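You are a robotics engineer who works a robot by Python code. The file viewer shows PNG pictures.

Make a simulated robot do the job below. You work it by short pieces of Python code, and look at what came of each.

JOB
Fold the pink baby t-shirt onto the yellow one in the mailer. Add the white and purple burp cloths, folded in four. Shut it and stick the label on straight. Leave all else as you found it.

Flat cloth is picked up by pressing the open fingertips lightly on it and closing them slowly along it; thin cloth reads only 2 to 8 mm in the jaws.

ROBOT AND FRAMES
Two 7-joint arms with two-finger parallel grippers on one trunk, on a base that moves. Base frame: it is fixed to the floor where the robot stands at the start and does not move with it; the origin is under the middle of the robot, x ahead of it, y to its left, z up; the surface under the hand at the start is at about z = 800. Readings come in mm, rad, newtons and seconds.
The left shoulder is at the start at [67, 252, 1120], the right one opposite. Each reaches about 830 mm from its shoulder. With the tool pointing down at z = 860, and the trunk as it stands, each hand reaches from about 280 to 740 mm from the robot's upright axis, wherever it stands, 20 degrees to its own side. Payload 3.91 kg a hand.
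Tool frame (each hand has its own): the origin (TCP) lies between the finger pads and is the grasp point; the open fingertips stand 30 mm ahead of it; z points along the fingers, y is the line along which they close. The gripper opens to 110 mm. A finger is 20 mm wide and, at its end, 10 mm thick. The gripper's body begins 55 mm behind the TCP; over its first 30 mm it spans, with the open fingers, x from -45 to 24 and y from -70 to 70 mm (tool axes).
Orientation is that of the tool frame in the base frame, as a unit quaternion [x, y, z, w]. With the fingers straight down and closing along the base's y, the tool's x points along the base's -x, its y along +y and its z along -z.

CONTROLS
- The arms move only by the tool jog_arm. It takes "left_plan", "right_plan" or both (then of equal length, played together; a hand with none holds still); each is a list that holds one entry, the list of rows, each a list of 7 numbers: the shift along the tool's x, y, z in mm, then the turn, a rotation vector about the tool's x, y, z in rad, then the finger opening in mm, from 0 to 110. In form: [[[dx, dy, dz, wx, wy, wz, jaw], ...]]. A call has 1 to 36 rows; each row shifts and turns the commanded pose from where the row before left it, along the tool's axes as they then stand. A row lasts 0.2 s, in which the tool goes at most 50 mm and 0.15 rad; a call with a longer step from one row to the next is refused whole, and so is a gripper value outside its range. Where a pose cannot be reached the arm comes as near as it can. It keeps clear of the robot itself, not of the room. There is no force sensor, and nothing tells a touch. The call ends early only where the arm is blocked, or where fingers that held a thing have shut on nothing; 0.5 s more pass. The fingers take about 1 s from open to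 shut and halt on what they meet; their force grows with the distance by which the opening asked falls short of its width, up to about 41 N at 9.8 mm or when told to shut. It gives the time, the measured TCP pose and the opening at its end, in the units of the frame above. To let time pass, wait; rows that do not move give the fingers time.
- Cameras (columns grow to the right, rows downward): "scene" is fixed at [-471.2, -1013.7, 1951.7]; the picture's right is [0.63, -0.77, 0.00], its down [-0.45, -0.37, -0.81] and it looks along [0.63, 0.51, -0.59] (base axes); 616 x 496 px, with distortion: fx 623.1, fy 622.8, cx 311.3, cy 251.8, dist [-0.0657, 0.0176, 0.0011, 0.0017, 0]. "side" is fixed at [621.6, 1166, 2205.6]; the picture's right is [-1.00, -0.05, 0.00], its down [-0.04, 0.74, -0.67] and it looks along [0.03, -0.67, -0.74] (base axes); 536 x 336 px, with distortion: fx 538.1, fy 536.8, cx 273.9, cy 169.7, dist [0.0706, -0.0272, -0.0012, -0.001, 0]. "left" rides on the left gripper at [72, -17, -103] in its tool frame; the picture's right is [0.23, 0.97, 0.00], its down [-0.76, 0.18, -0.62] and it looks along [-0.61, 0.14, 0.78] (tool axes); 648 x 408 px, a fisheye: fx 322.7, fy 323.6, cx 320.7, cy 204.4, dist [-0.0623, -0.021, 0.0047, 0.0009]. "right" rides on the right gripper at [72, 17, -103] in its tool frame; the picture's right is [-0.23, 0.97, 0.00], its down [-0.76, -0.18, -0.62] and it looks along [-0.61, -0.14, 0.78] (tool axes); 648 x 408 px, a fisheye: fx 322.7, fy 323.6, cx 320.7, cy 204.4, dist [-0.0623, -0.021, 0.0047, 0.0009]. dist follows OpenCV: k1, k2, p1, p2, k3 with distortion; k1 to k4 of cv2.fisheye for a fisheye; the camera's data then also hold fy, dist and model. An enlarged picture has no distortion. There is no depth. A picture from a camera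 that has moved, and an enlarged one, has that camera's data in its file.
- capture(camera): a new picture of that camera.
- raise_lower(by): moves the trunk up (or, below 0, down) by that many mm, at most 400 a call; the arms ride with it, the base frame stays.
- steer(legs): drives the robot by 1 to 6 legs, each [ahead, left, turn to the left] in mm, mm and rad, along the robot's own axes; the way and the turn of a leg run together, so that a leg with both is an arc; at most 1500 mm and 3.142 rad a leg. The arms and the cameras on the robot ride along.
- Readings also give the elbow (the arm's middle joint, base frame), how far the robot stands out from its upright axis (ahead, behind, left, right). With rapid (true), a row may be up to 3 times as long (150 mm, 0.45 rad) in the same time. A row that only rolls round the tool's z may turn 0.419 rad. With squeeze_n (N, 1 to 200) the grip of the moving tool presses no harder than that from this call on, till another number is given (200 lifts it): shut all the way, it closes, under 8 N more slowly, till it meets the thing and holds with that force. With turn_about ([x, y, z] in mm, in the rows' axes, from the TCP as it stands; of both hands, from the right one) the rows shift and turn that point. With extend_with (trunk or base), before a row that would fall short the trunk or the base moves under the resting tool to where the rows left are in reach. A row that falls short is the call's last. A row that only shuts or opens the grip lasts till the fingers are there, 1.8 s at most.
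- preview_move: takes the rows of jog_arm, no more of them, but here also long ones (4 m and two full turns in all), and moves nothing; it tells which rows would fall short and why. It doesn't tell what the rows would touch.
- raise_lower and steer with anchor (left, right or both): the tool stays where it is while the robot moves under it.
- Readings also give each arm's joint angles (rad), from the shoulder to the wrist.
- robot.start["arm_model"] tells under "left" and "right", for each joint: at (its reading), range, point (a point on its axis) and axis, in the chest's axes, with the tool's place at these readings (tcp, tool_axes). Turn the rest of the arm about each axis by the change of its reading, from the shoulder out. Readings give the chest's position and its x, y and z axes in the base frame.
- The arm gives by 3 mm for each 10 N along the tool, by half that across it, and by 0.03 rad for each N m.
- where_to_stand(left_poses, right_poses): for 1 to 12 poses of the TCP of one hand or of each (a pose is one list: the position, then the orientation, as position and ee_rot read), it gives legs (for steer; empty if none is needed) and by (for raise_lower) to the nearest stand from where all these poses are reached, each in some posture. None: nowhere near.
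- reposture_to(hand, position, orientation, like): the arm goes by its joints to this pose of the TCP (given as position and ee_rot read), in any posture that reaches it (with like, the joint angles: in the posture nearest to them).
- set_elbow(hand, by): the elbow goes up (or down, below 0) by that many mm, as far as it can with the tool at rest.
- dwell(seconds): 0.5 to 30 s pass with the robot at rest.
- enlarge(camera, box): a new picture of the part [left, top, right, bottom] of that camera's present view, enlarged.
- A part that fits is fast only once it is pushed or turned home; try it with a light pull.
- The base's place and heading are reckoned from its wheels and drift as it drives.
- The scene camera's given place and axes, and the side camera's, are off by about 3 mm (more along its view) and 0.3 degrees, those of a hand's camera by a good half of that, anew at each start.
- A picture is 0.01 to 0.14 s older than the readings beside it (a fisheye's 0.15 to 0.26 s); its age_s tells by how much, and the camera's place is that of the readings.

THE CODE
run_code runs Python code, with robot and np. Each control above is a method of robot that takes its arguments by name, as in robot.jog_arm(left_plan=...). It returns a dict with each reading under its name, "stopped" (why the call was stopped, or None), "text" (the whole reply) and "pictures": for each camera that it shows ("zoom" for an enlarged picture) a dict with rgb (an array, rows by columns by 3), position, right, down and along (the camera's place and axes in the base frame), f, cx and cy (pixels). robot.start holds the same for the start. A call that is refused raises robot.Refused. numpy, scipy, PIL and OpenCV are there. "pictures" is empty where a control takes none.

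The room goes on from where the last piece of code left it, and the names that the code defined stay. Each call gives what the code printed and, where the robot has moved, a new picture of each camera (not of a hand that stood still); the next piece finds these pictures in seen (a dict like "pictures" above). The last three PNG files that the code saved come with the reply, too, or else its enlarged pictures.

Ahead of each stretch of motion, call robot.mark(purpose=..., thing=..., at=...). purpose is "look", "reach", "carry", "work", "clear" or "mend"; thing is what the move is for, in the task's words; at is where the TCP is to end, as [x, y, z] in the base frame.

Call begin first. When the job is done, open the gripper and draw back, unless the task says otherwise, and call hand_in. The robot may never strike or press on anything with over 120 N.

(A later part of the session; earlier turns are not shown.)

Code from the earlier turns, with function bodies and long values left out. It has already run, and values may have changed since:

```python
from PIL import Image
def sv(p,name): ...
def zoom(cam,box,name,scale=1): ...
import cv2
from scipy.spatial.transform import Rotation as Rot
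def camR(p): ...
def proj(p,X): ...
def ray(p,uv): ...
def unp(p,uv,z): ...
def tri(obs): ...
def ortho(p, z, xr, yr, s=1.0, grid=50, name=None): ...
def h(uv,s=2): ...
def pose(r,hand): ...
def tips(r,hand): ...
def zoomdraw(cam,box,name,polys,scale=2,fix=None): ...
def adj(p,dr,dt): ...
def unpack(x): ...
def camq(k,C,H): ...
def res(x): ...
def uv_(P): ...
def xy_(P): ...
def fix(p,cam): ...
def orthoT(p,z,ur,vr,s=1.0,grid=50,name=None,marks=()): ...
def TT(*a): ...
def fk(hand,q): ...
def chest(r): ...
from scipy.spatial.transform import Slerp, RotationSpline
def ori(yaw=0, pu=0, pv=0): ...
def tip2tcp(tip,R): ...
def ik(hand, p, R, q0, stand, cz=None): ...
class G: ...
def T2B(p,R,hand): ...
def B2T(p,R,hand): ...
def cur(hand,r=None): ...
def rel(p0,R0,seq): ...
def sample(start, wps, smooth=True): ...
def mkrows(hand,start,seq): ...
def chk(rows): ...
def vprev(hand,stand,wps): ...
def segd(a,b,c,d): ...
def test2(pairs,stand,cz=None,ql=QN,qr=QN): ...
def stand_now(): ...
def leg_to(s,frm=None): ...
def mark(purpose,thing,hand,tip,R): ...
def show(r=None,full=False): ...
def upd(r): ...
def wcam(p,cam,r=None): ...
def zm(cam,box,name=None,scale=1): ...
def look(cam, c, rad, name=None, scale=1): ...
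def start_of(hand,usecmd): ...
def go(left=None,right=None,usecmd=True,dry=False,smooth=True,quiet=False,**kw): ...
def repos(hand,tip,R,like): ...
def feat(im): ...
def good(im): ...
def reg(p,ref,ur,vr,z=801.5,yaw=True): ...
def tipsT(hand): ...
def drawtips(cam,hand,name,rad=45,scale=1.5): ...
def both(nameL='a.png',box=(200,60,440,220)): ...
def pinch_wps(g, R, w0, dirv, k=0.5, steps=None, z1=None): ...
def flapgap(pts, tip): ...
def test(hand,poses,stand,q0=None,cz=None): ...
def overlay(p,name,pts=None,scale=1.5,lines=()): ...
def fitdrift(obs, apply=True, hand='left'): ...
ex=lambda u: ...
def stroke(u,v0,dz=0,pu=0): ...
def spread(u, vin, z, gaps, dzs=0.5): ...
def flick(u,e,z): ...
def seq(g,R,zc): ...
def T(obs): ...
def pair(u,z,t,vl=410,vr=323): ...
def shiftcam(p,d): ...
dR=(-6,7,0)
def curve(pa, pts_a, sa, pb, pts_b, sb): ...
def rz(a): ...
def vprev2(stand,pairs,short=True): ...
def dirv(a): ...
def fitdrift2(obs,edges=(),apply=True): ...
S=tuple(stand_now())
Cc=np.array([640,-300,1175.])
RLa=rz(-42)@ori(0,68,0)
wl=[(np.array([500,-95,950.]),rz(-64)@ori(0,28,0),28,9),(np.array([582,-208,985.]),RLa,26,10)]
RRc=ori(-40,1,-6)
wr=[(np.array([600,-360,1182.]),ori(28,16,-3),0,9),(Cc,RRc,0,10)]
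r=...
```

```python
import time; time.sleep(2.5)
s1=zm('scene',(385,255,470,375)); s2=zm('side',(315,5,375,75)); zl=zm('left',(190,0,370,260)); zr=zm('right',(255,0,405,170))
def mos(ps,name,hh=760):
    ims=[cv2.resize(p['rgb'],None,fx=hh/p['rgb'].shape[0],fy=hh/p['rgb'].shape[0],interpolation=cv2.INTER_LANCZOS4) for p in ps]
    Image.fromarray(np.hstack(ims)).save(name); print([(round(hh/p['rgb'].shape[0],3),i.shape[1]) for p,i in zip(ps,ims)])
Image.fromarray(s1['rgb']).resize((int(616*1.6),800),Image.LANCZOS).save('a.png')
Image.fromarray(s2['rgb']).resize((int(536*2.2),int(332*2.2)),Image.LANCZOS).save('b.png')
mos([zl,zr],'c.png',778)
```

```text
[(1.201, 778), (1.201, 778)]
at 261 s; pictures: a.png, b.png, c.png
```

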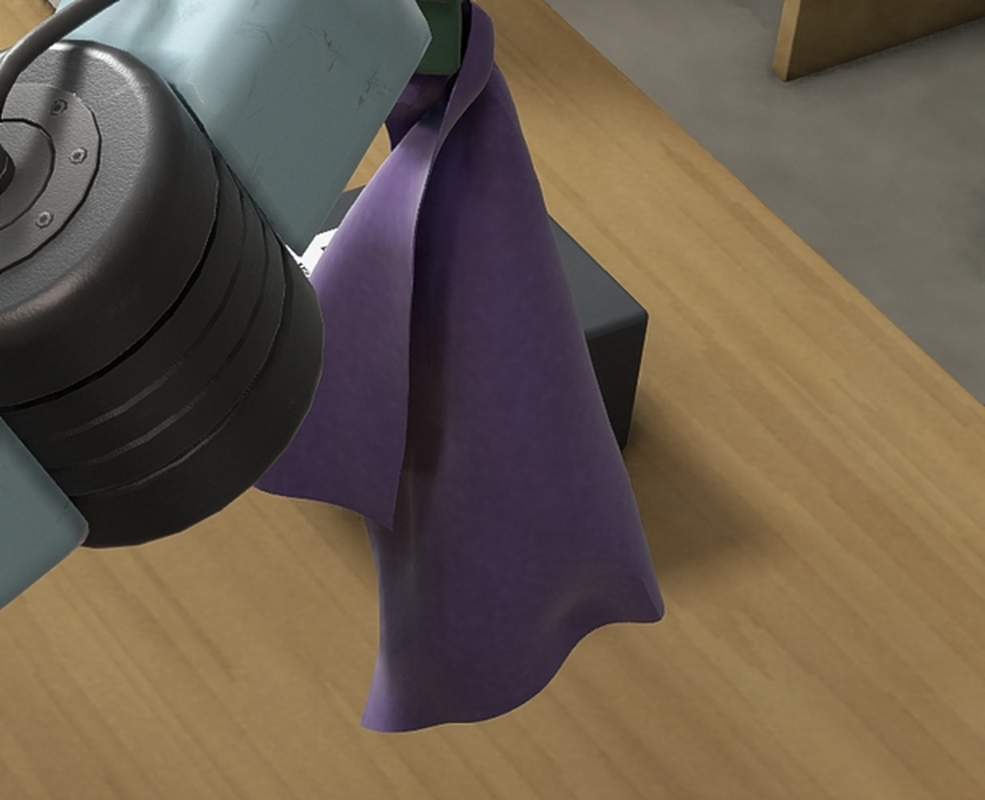

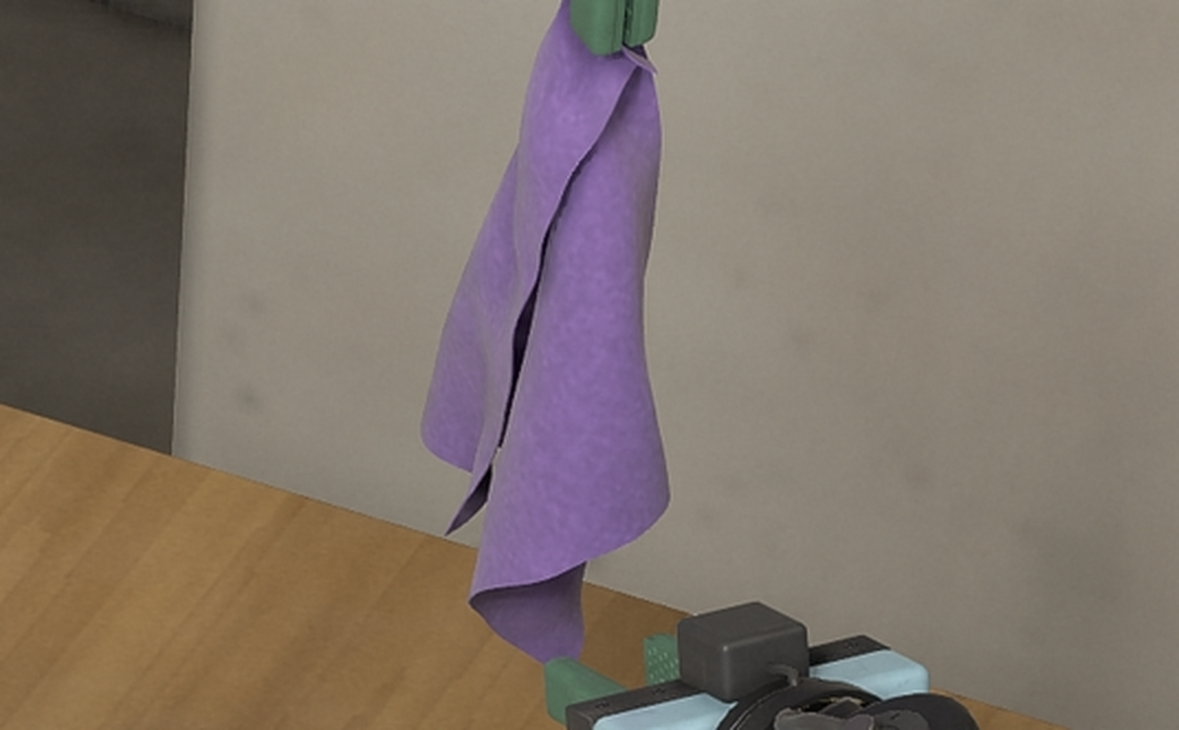

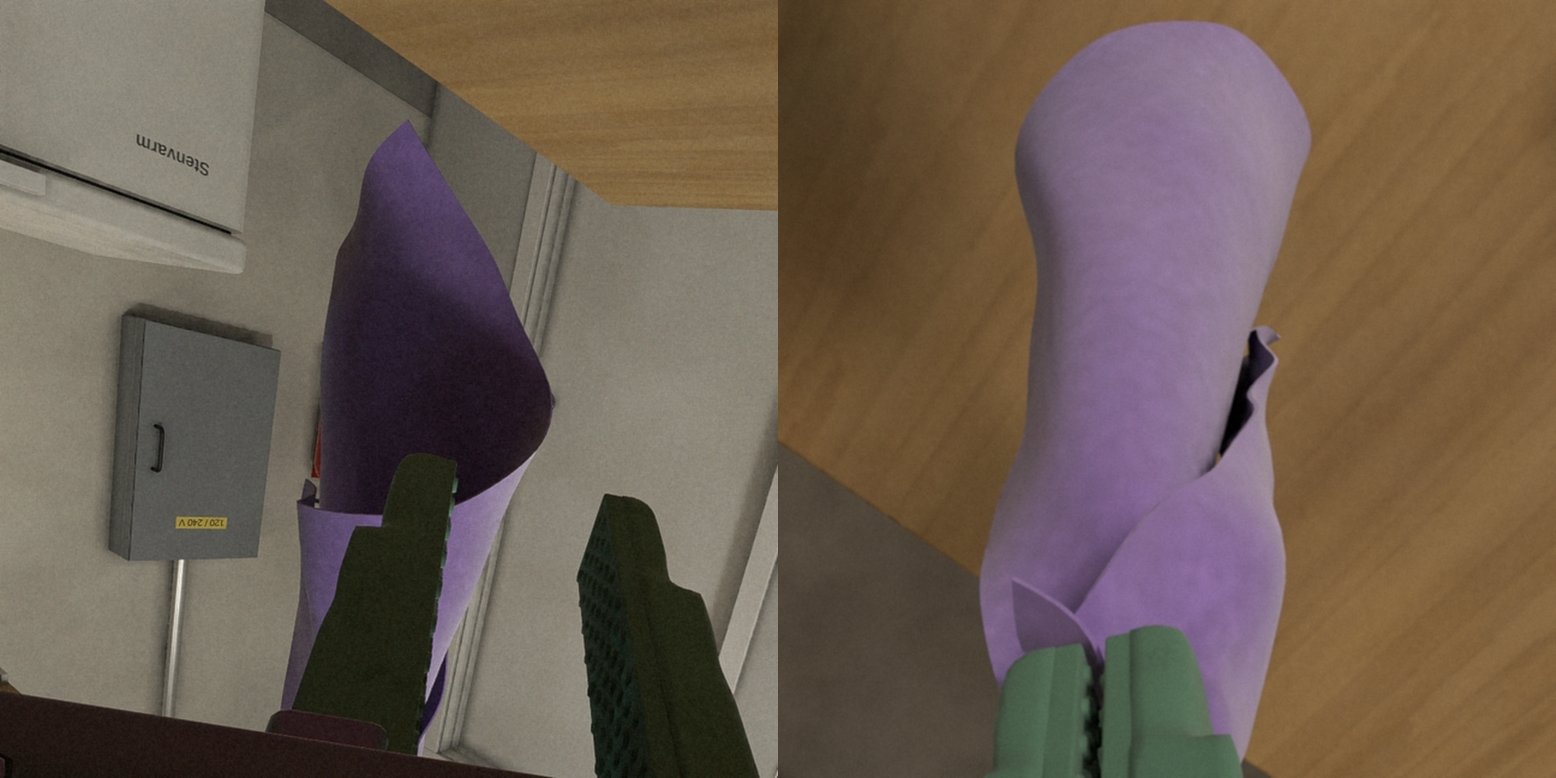

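```python
ZR=shiftcam(zr,dR)
print('A',T([(s2,h((446,535),2.2)),(ZR,h((502,338),1.201))]))
print('B',T([(s1,h((392,530),1.6)),(zl,h((307,479),1.201))]))
print('D',T([(s1,h((360,726),1.6)),(zl,h((409,121),1.201))]))
print('Ctip',T([(s2,h((657,73),2.2)),(ZR,h((235,578),1.201))]))
print('far lobe left',T([(s2,h((470,600),2.2)),(zl,h((553,400),1.201))]),T([(s2,h((470,600),2.2)),(ZR,h((532,140),1.201))]))
print('far lobe right',T([(s2,h((670,497),2.2)),(zl,h((298,503),1.201))]),T([(s2,h((670,497),2.2)),(ZR,h((238,160),1.201))]))
print('near lobe',T([(s2,h((422,435),2.2)),(s1,h((664,612),1.6))]))
s2z=zm('side',(328,38,352,62),'a.png',2.0); zrz=zm('right',(330,55,380,115),'b.png',1.2)
s1z=zm('scene',(395,300,445,372),'c.png',1.5)
```

```text
A (array([ 678., -291.,  959.]), array([1.7, 1.7]))
B (array([ 625., -327., 1002.]), array([1.8, 1.8]))
D (array([ 632., -312.,  893.]), array([1.8, 1.8]))
Ctip (array([ 617., -291., 1168.]), array([2.5, 2.5]))
far lobe left (array([ 656., -259.,  959.]), array([0.1, 0.1])) (array([ 651., -251.,  966.]), array([2., 2.]))
far lobe right (array([ 597., -295., 1001.]), array([0.9, 0.9])) (array([ 594., -290., 1005.]), array([1.8, 1.8]))
near lobe (array([ 719., -356.,  950.]), array([1.6, 1.6]))
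at 261 s; pictures: a.png, b.png, c.png
```

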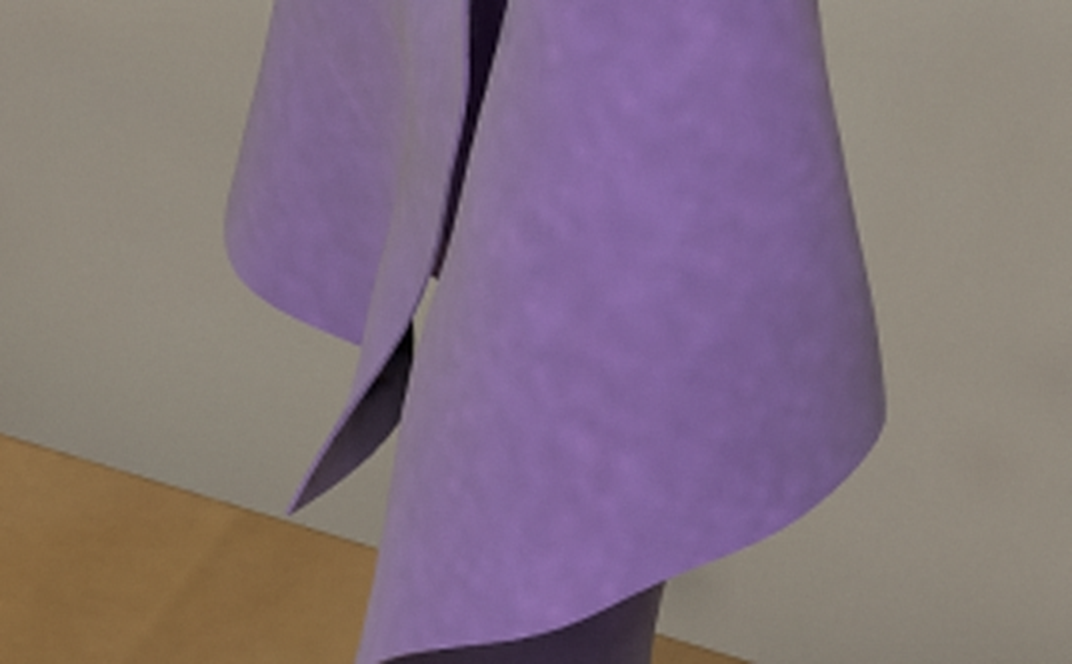

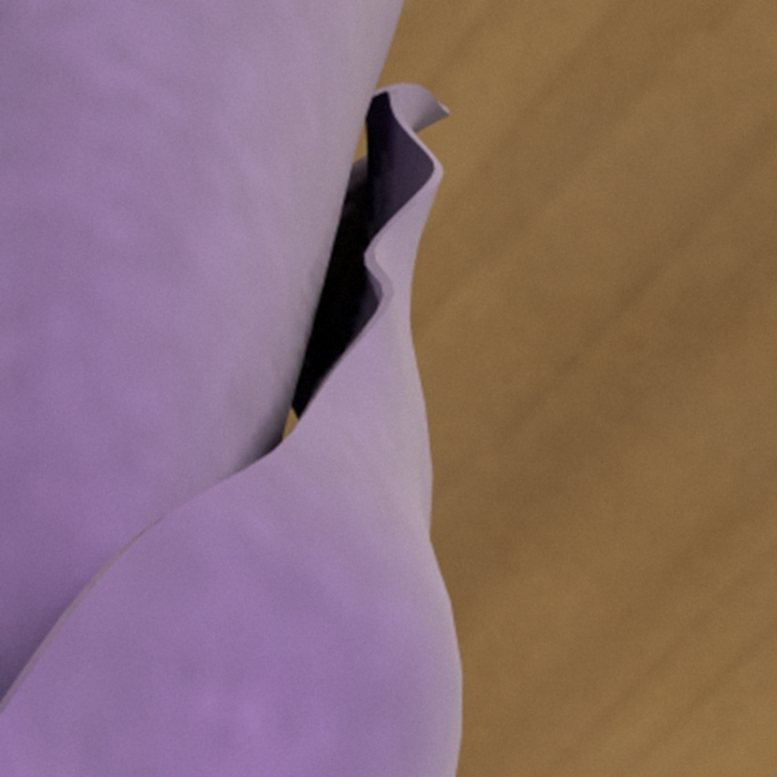

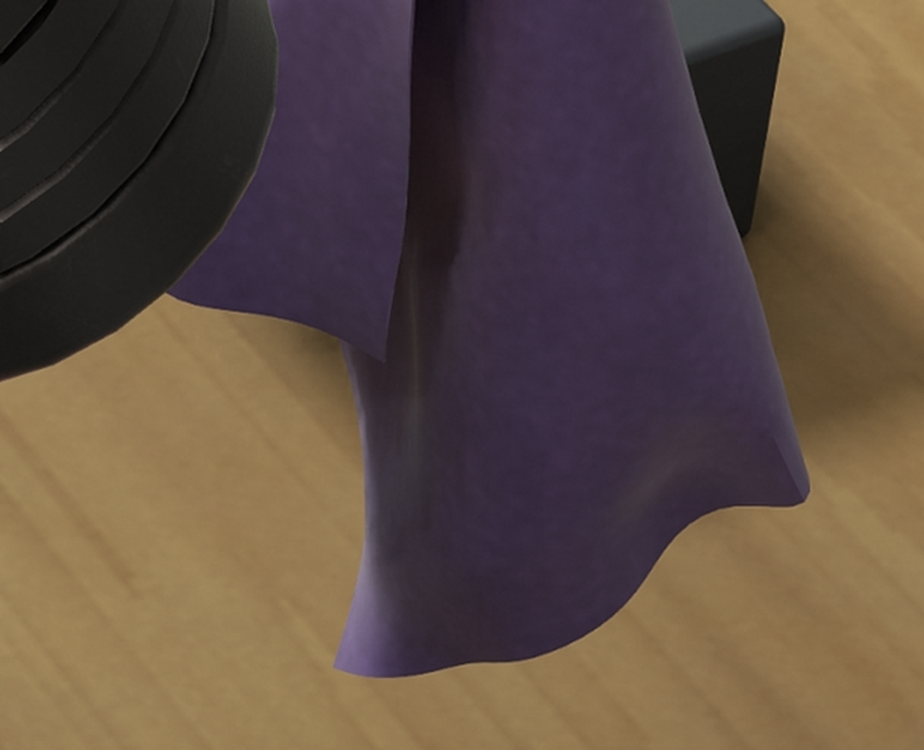

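```python
Ctrue=cur('right')[0]+dR
RRd=rz(55)@RRc
Cd=Cc+[-5,5,0]
Ap=Cd+dR+rz(55)@(np.array([678,-291,959.])-Ctrue); print(Ap)
RLb=rz(-50)@ori(0,76,0)
pre=Ap+[0,0,10]-55*RLb[:,2]
wl=[(pre,RLb,26,9)]; wr=[(Cd,RRd,0,9)]
test('left',[(pre,RLb),(Ap+[0,0,10]+15*RLb[:,2],RLb)],S,q0=G.last['left_joint angles'])
r=go(left=wl,right=wr,dry=True)
if 'every row' in r['text']:
    mark('reach','purple burp cloth','left',Ap+[0,0,10]+15*RLb[:,2],RLb)
    r=go(left=wl,right=wr); print(uv_(np.array(r['left_elbow'])))
    time.sleep(2.5)
    s1=look('scene',(650,-270,980),75); s2=look('side',(650,-270,980),70); zl=zm('left',(220,20,420,220)); zr=zm('right',(255,0,405,170))
    Image.fromarray(s1['rgb']).resize((int(616*1.6),800),Image.LANCZOS).save('a.png')
    Image.fromarray(s2['rgb']).resize((int(536*2.2),int(332*2.2)),Image.LANCZOS).save('b.png')
    mos([zl,zr],'c.png',778)
```

```text
[ 651.8352 -249.6027  958.5328]
left [ 618. -209.  982.] [ 1.7   0.71 -1.43  2.1   0.27 -0.58  1.07] err 0 0.00 elbow [ 391.  250. 1027.] lid gap [200. 176. 266.]
left [ 661. -261.  965.] [ 1.71  0.52 -1.44  1.85  0.26 -0.53  1.05] err 0 0.00 elbow [ 421.  194. 1017.] lid gap [170. 161. 302.]
left 9 rows, max step (np.float64(4.3), np.float64(0.022))
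right 9 rows, max step (np.float64(1.0), np.float64(0.107))
every row is in reach
left tip [ 617.2 -209.9  981.3] z [ 0.621 -0.746 -0.242] y [ 0.768  0.64  -0.002] jaw 27.4 q [ 1.69  0.71 -1.42  2.09  0.28 -0.57  1.05]
right tip [ 635.1 -296.1 1175.8] z [ 0.099 -0.044 -0.994] y [-0.259  0.963 -0.069] jaw 1.7 q [ 2.58  0.22 -1.58  1.06  1.86 -1.87  0.6 ]
t 263.6 stand [  62.4 -192.5   -0.8] chest [17.6, -229.5, 1130.2]
left meas-cmd [-0.2 -1.1 -0.5] [-0.001  0.001 -0.004]
right meas-cmd [-0.1 -1.1  0.8] [ 0.001 -0.004  0.003]
[ 394.5324  240.2457 1026.    ]
[(1.201, 778), (1.201, 778)]
at 266 s; pictures: scene, right, left, side, a.png, b.png, c.png
```

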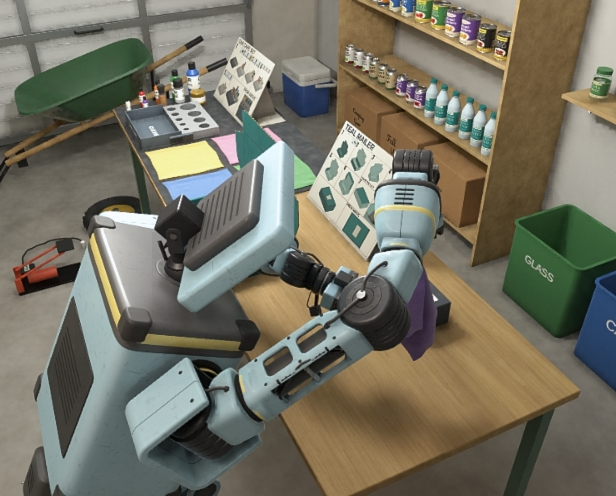

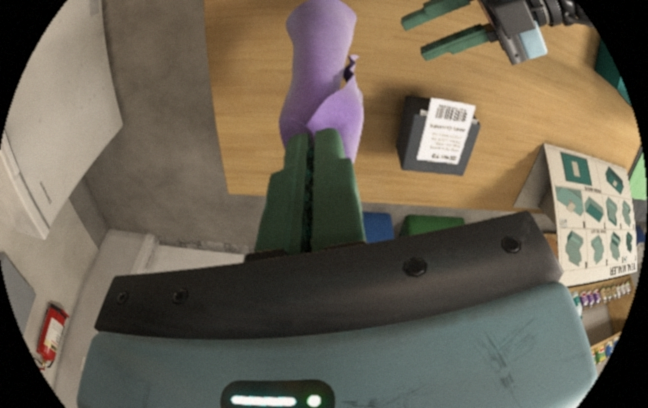

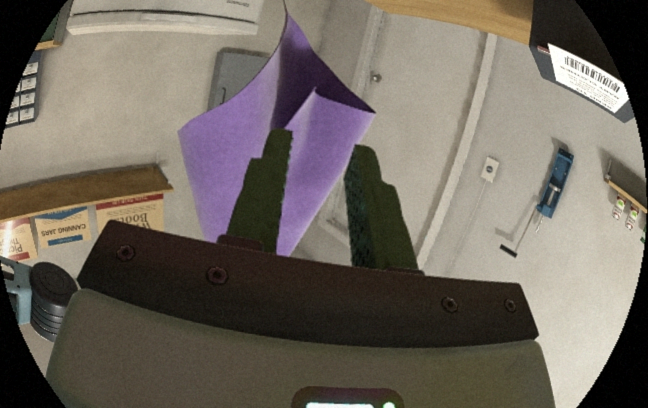

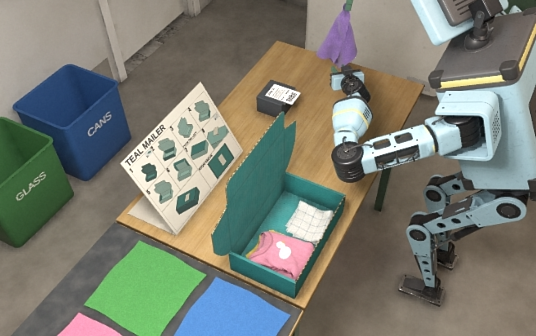

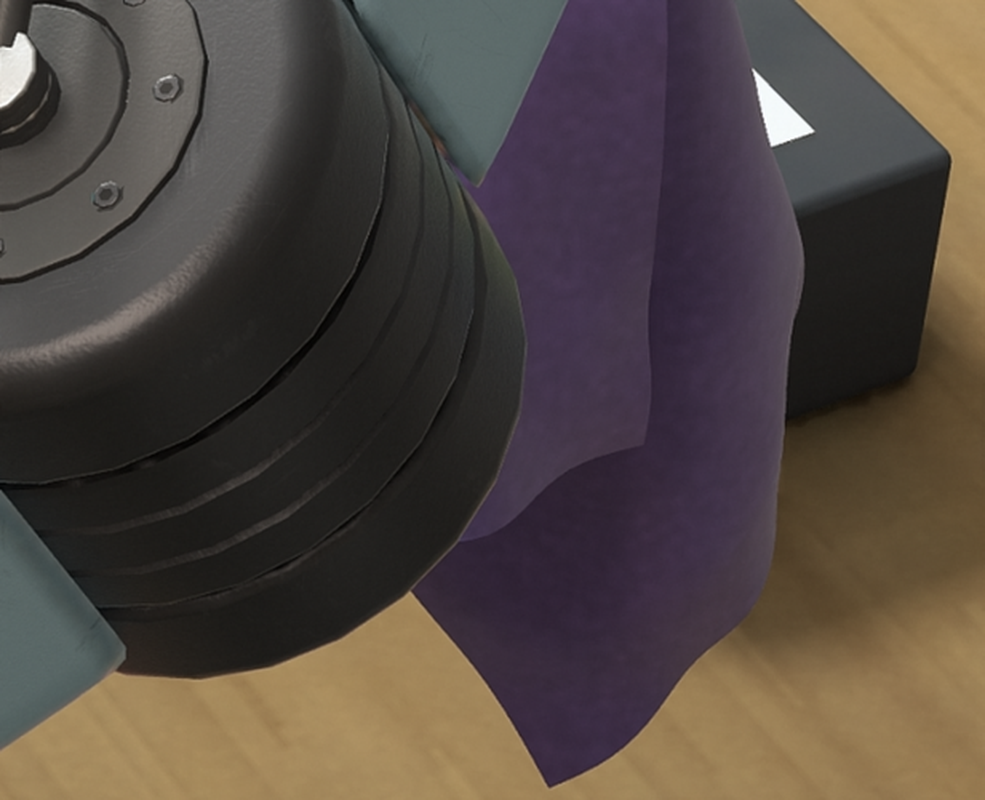

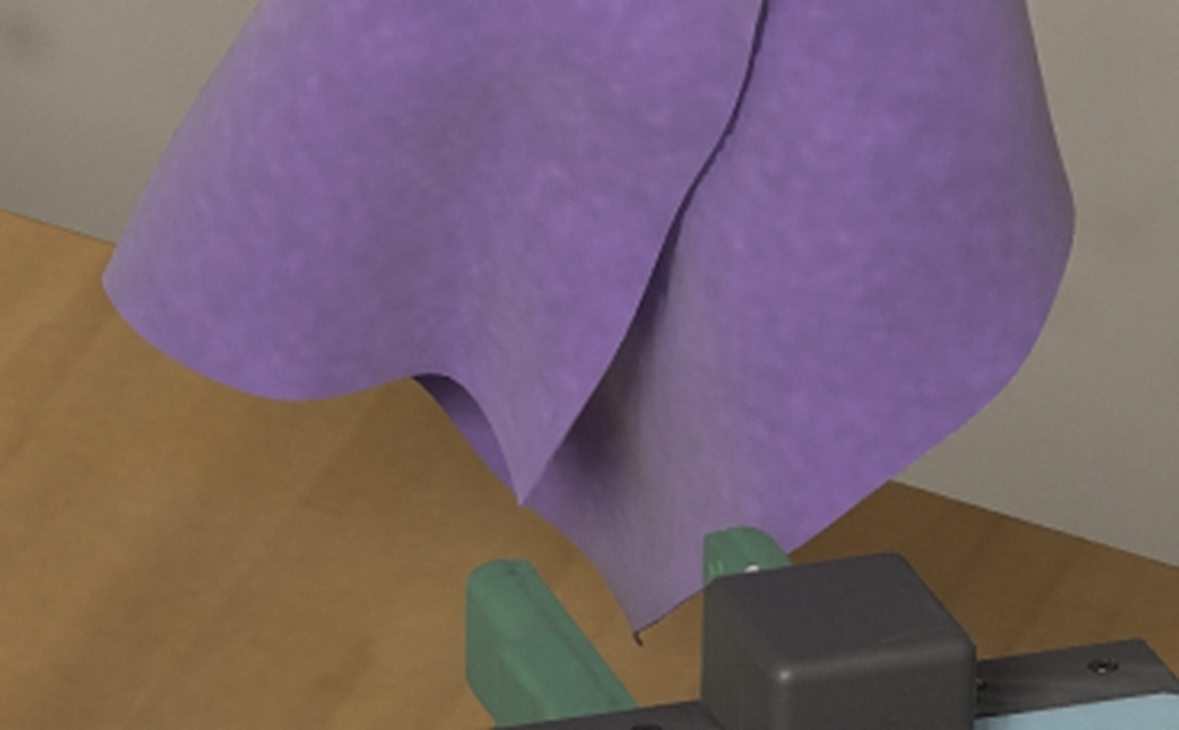

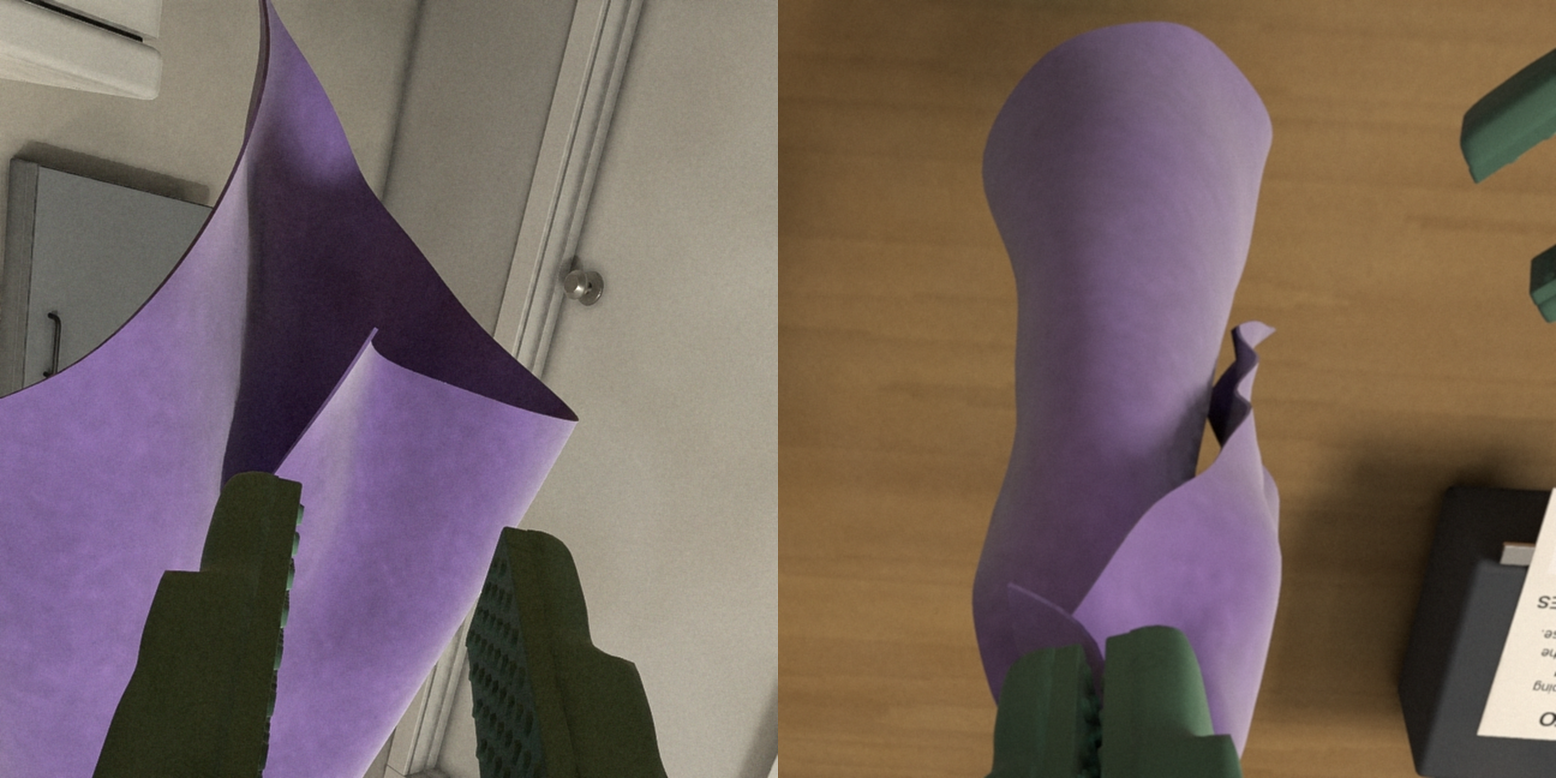

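```python
ZR=shiftcam(zr,dR)
oA=[(zl,h((376,329),1.201)),(s2,h((521,504),2.2)),(ZR,h((497,330),1.201))]
print(T(oA),T(oA[:2]),T([oA[0],oA[2]]),T(oA[1:]))
tl,Rl,_=cur('left')
def inL(X): return (Rl.T@(np.array(X)-tl)).round(1)
A3=uv_(tri(oA)[0]); print('tool',inL(A3))
print('edge up'); E1=curve(zl,[(355,358),(330,392),(305,428),(280,465)],1.201,s2,[(521,504),(560,445),(610,360),(650,280),(680,210),(730,130),(765,20)],2.2)
print('edge low'); E2=curve(zl,[(374,346),(385,358),(420,375),(480,394),(577,419)],1.201,s2,[(521,504),(505,450),(485,408),(460,382),(430,373),(380,385),(300,400),(200,370),(130,320),(103,280)],2.2)
for X in E1+E2: print(inL(X))
# finger tips in the other views
for p,n,s in((s2,'a.png',2.2),(ZR,'b.png',1.201)):
    L=[[tl+Rl@np.array([x,y,0]) for x in(-8,8)] for y in(-13.7,13.7)]
    overlay(p,n,[],s if n=='a.png' else 1.2,L)
```

```text
(array([ 652., -257.,  955.]), array([2. , 3.1, 2.1])) (array([ 655., -262.,  954.]), array([0.6, 0.6])) (array([ 650., -256.,  954.]), array([0.8, 0.8])) (array([ 651., -255.,  958.]), array([2., 2.]))
tool [11.1 -3.4 62.8]
edge up
(355, 358) [547. 465.] [ 653. -265.  960.] [0. 0.]
(330, 392) [572. 425.] [ 651. -267.  968.] [0. 0.]
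(305, 428) [596. 383.] [ 648. -269.  976.] [0. 0.]
(280, 465) [622. 336.] [ 645. -272.  984.] [0. 0.]
edge low
(374, 346) [485. 409.] [ 669. -276.  959.] [0.2 0.2]
(385, 358) [514. 481.] [ 657. -260.  959.] [0. 0.]
(420, 375) [413. 377.] [ 680. -273.  963.] [0. 0.]
(480, 394) [338. 393.] [ 689. -262.  964.] [0. 0.]
(577, 419) [136. 324.] [ 724. -260.  966.] [0. 0.]
[ 4.6 -7.3 68.2]
[ -2.5 -10.8  66.4]
[-10.1 -14.3  64.5]
[-18.2 -17.9  62.7]
[ 1.6 -2.8 86.8]
[ 6.2 -1.7 67.4]
[-3.7  8.3 90.7]
[-3.8 21.9 87.9]
[-11.5  50.  107.8]
at 266 s; pictures: a.png, b.png
```

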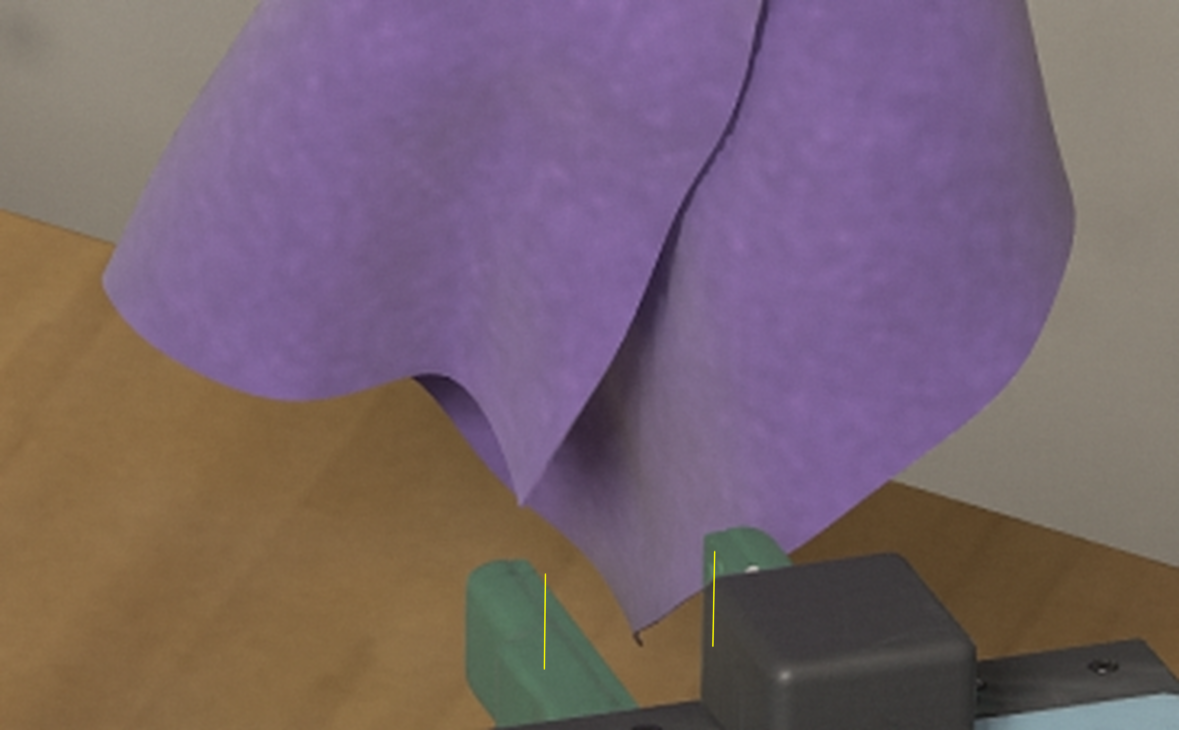

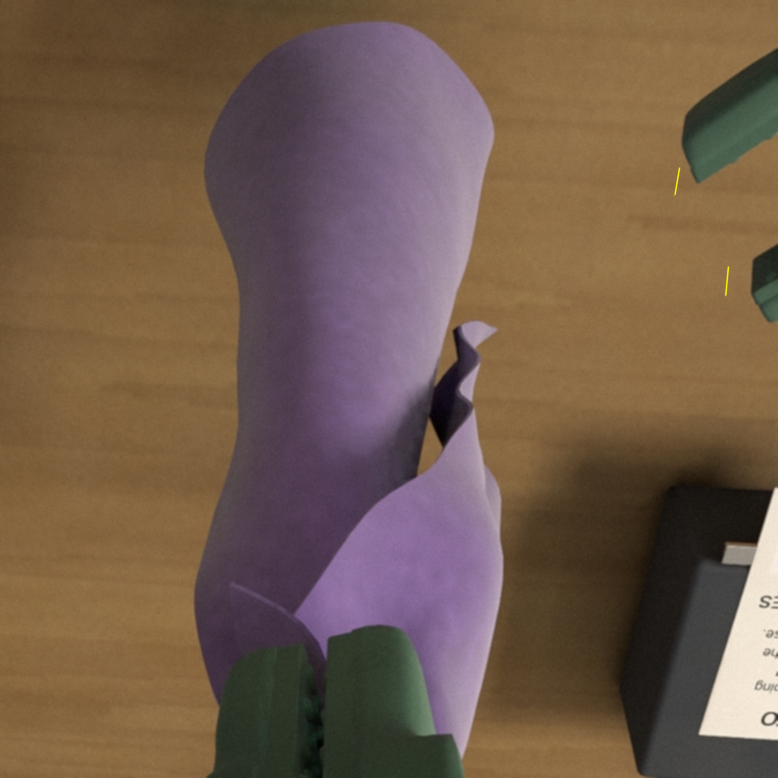

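```python
t0,R0,_=start_of('left',True)
gA=t0+R0@np.array([3,-5.5,84.5])
wl=[(t0+R0@np.array([3,-5,40.]),R0,19,3),(gA,R0,19,4)]
mark('reach','purple burp cloth','left',gA,R0)
r=go(left=wl)
zl=zm('left',(260,70,390,200)); zr=zm('right',(305,20,405,120)); mos([zl,zr],'c.png',778)
s2=look('side',(650,-270,970),45,'b.png',1.8)
```

```text
left tip [ 665.5 -276.2  958.8] z [ 0.622 -0.745 -0.241] y [0.768 0.641 0.001] jaw 18.2 q [ 1.69  0.47 -1.44  1.8   0.25 -0.52  1.04]
right tip [ 635.  -296.1 1175.7] z [ 0.098 -0.045 -0.994] y [-0.257  0.964 -0.069] jaw 1.7 q [ 2.58  0.22 -1.58  1.06  1.86 -1.87  0.6 ]
t 267.5 stand [  62.4 -192.5   -0.8] chest [17.6, -229.7, 1130.1]
left meas-cmd [-0.  -1.7  0.3] [ 0.    -0.002 -0.003]
[(1.201, 778), (1.201, 778)]
at 268 s; pictures: scene, left, side, c.png, b.png
```

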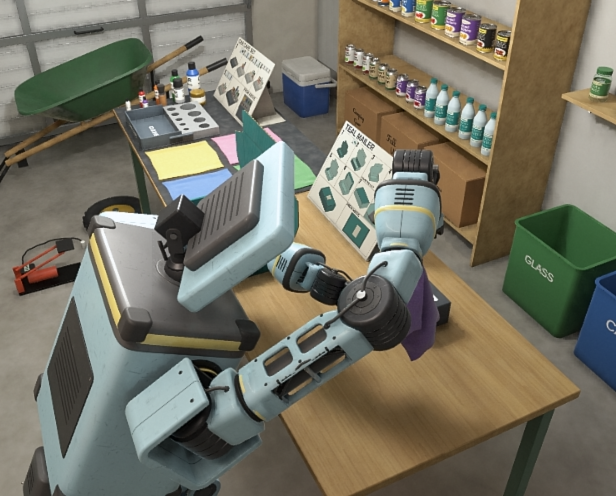

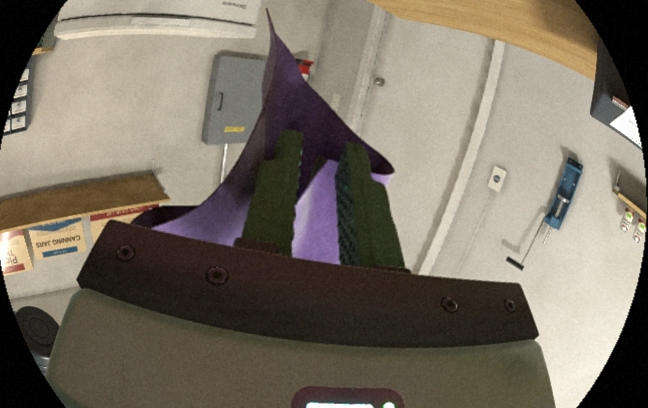

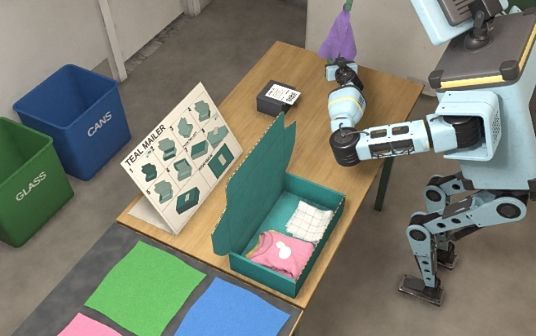

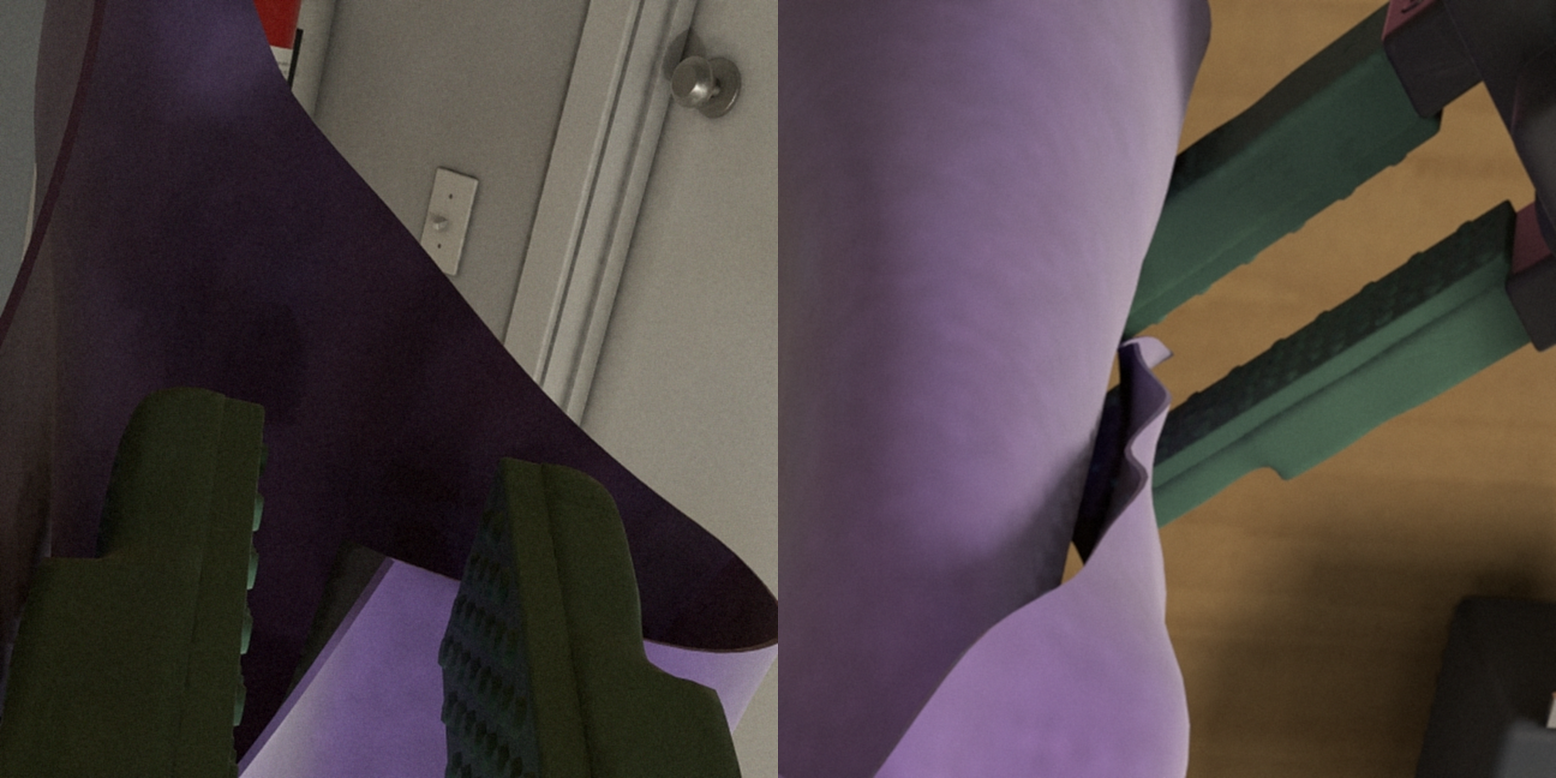

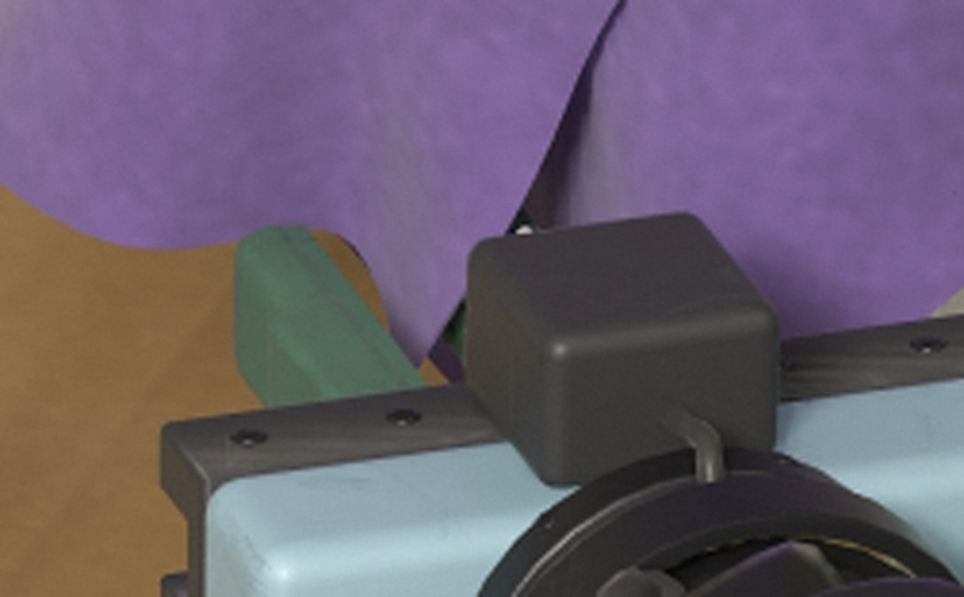

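```python
tl,Rl,_=cur('left'); ZR=shiftcam(zr,(-6,1,0))
X=uv_(tri([(zl,h((390,560),1.201)),(ZR,h((394,356),1.201))])[0]); print(inL(X))
X=uv_(tri([(zl,h((390,560),1.201)),(s2,h((421,369),1.8))])[0]); print(inL(X))
X=uv_(tri([(zl,h((355,545),1.201)),(s2,h((360,252),1.8))])[0]); print(inL(X))
```

```text
[  8.6   0.4 -18. ]
[  6.    1.2 -14.7]
[-3.9  2.4  5.1]
at 268 s; pictures: none, as the robot has not moved
```

```python
t0,R0,_=start_of('left',True)
g2=t0+R0@np.array([-5,0.5,1.])
r=go(left=[(g2,R0,17,1),(g2,R0,8,1),(g2,R0,0,1),(g2,R0,0,2)])
zl=zm('left',(260,70,390,200)); zr=zm('right',(305,20,405,120)); mos([zl,zr],'c.png',778)
```

```text
left tip [ 666.8 -276.8  963.1] z [ 0.623 -0.745 -0.24 ] y [0.767 0.641 0.002] jaw 1.9 q [ 1.7   0.47 -1.44  1.8   0.26 -0.52  1.04]
right tip [ 634.9 -296.2 1175.7] z [ 0.098 -0.045 -0.994] y [-0.257  0.964 -0.069] jaw 1.7 q [ 2.58  0.22 -1.58  1.06  1.86 -1.87  0.6 ]
t 278.7 stand [  62.4 -192.5   -0.8] chest [17.5, -229.6, 1130.1]
left meas-cmd [-0.5 -0.9 -0.1] [-0.    -0.003 -0.002]
[(1.201, 778), (1.201, 778)]
at 279 s; pictures: scene, left, side, c.png
```

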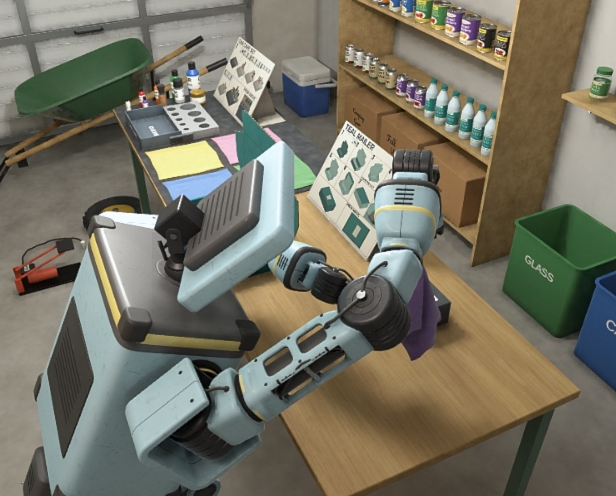

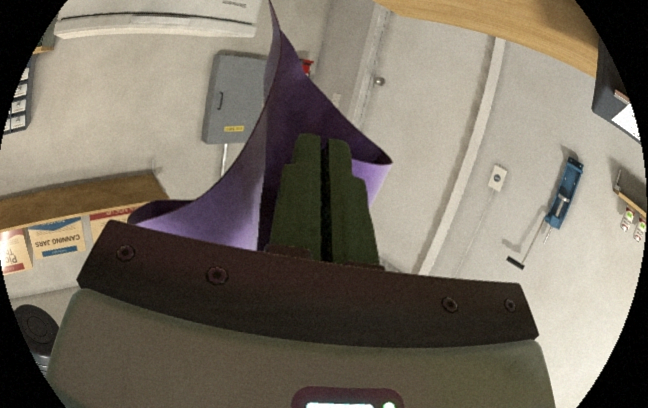

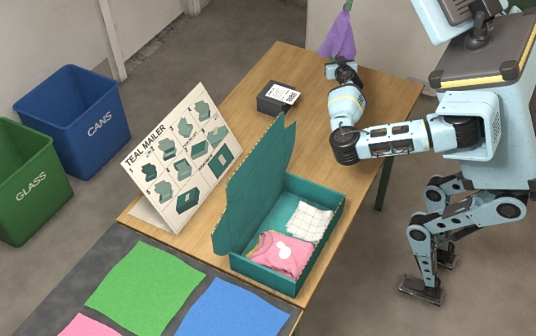

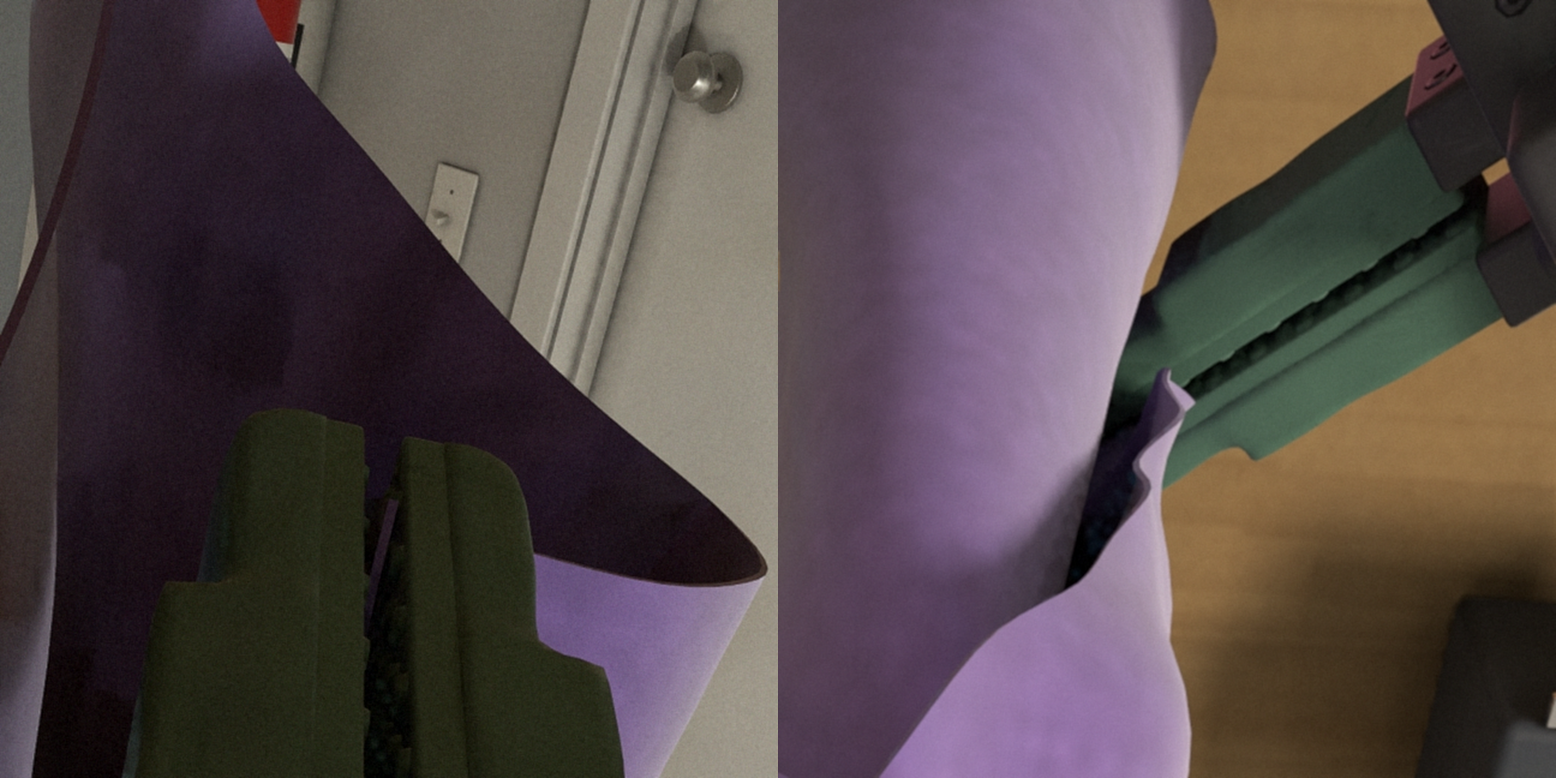

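```python
AZ=-30; dd=dirv(AZ); ee=dirv(AZ+90); O=np.array([550,-185,0.]); OFFR=np.array([6,-3,0.])
def hp(e,z,sp=205,tl_=0,tr_=0,pu=3,dc=0):
    c=O+e*ee+dc*dd+[0,0,z]
    return (c-sp/2*dd,rz(AZ)@ori(0,pu,tl_)),(c+sp/2*dd+OFFR,rz(AZ)@ori(90,0,tr_))
(tL1,RL1),(tR1,RR1)=hp(-105,1050,203,0,0,6)
tL0,RL0,_=start_of('left',True); tR0,RR0,_=start_of('right',True)
v0=tL0-tR0; v1=tL1-tR1
N=16; wl=[];wr=[]
sl=Slerp([0,1],Rot.from_matrix([RL0,RL1])); sr=Slerp([0,1],Rot.from_matrix([RR0,RR1]))
ang=np.arccos(v0@v1/np.linalg.norm(v0)/np.linalg.norm(v1))
for k in range(1,N+1):
    s=k/N; s=0.5*s+0.5*(3*s*s-2*s**3)
    dirn=(np.sin((1-s)*ang)*v0/np.linalg.norm(v0)+np.sin(s*ang)*v1/np.linalg.norm(v1))/np.sin(ang)
    Ln=np.linalg.norm(v0)+(np.linalg.norm(v1)-np.linalg.norm(v0))*min(1,s*4)
    pr_=tR0+(tR1-tR0)*np.array([s,s,s**1.8])
    plf=pr_+dirn*Ln+np.sin(np.pi*s)*15*ee
    wl.append((plf,sl(s).as_matrix(),0,1)); wr.append((pr_,sr(s).as_matrix(),0,1))
for a_,b_ in zip(wl[1::2],wr[1::2]): print(a_[0].round(),b_[0].round(),np.linalg.norm(a_[0]-b_[0]).round())
r=go(left=wl,right=wr,dry=True)
```

```text
[ 640. -261.  963.] [ 631. -298. 1174.] 214.0
[ 601. -241.  966.] [ 626. -302. 1168.] 212.0
[ 556. -222.  973.] [ 620. -307. 1157.] 212.0
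[ 510. -208.  986.] [ 613. -312. 1139.] 212.0
[ 469. -203. 1004.] [ 606. -318. 1117.] 211.0
[ 438. -207. 1023.] [ 600. -323. 1092.] 210.0
[ 419. -216. 1040.] [ 595. -327. 1068.] 210.0
[ 410. -225. 1050.] [ 591. -330. 1050.] 210.0
left 16 rows, max step (np.float64(24.5), np.float64(0.098))
right 16 rows, max step (np.float64(13.0), np.float64(0.062))
every row is in reach
at 279 s; pictures: scene, side
```

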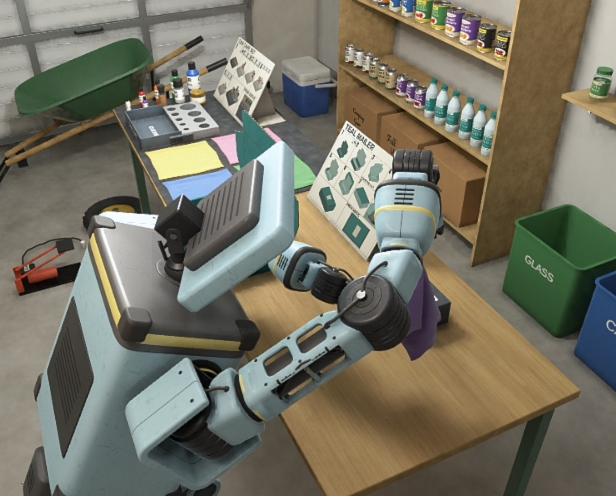

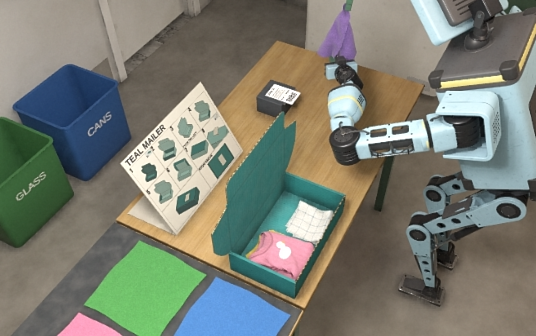

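```python
mark('work','purple burp cloth','left',tL1,RL1)
r=go(left=wl,right=wr)
time.sleep(1.5)
s1=look('scene',(500,-275,940),150,'a.png',1.4); s2=look('side',(500,-275,940),150,'b.png',1.6)
zl=zm('left',(130,0,530,300)); zr=zm('right',(130,0,530,300)); mos([zl,zr],'c.png',700)
```

```text
left tip [ 409.1 -226.5 1050.6] z [ 0.092 -0.05  -0.995] y [0.501 0.866 0.003] jaw 1.9 q [ 2.34  0.18 -1.34  1.98  1.82 -1.69  1.33]
right tip [ 591.6 -331.3 1050.6] z [-0.003  0.003 -1.   ] y [-0.866  0.5    0.004] jaw 1.7 q [ 2.37  0.48 -1.56  1.53  1.84 -1.73  0.  ]
t 282.3 stand [  62.4 -192.5   -0.8] chest [17.5, -229.8, 1130.1]
left meas-cmd [-0.6 -1.4  0.6] [ 0.003 -0.001 -0.001]
right meas-cmd [ 0.3 -1.7  0.6] [ 0.003  0.003 -0.   ]
[(1.08, 700), (1.08, 700)]
at 283 s; pictures: scene, right, left, side, a.png, b.png, c.png
```

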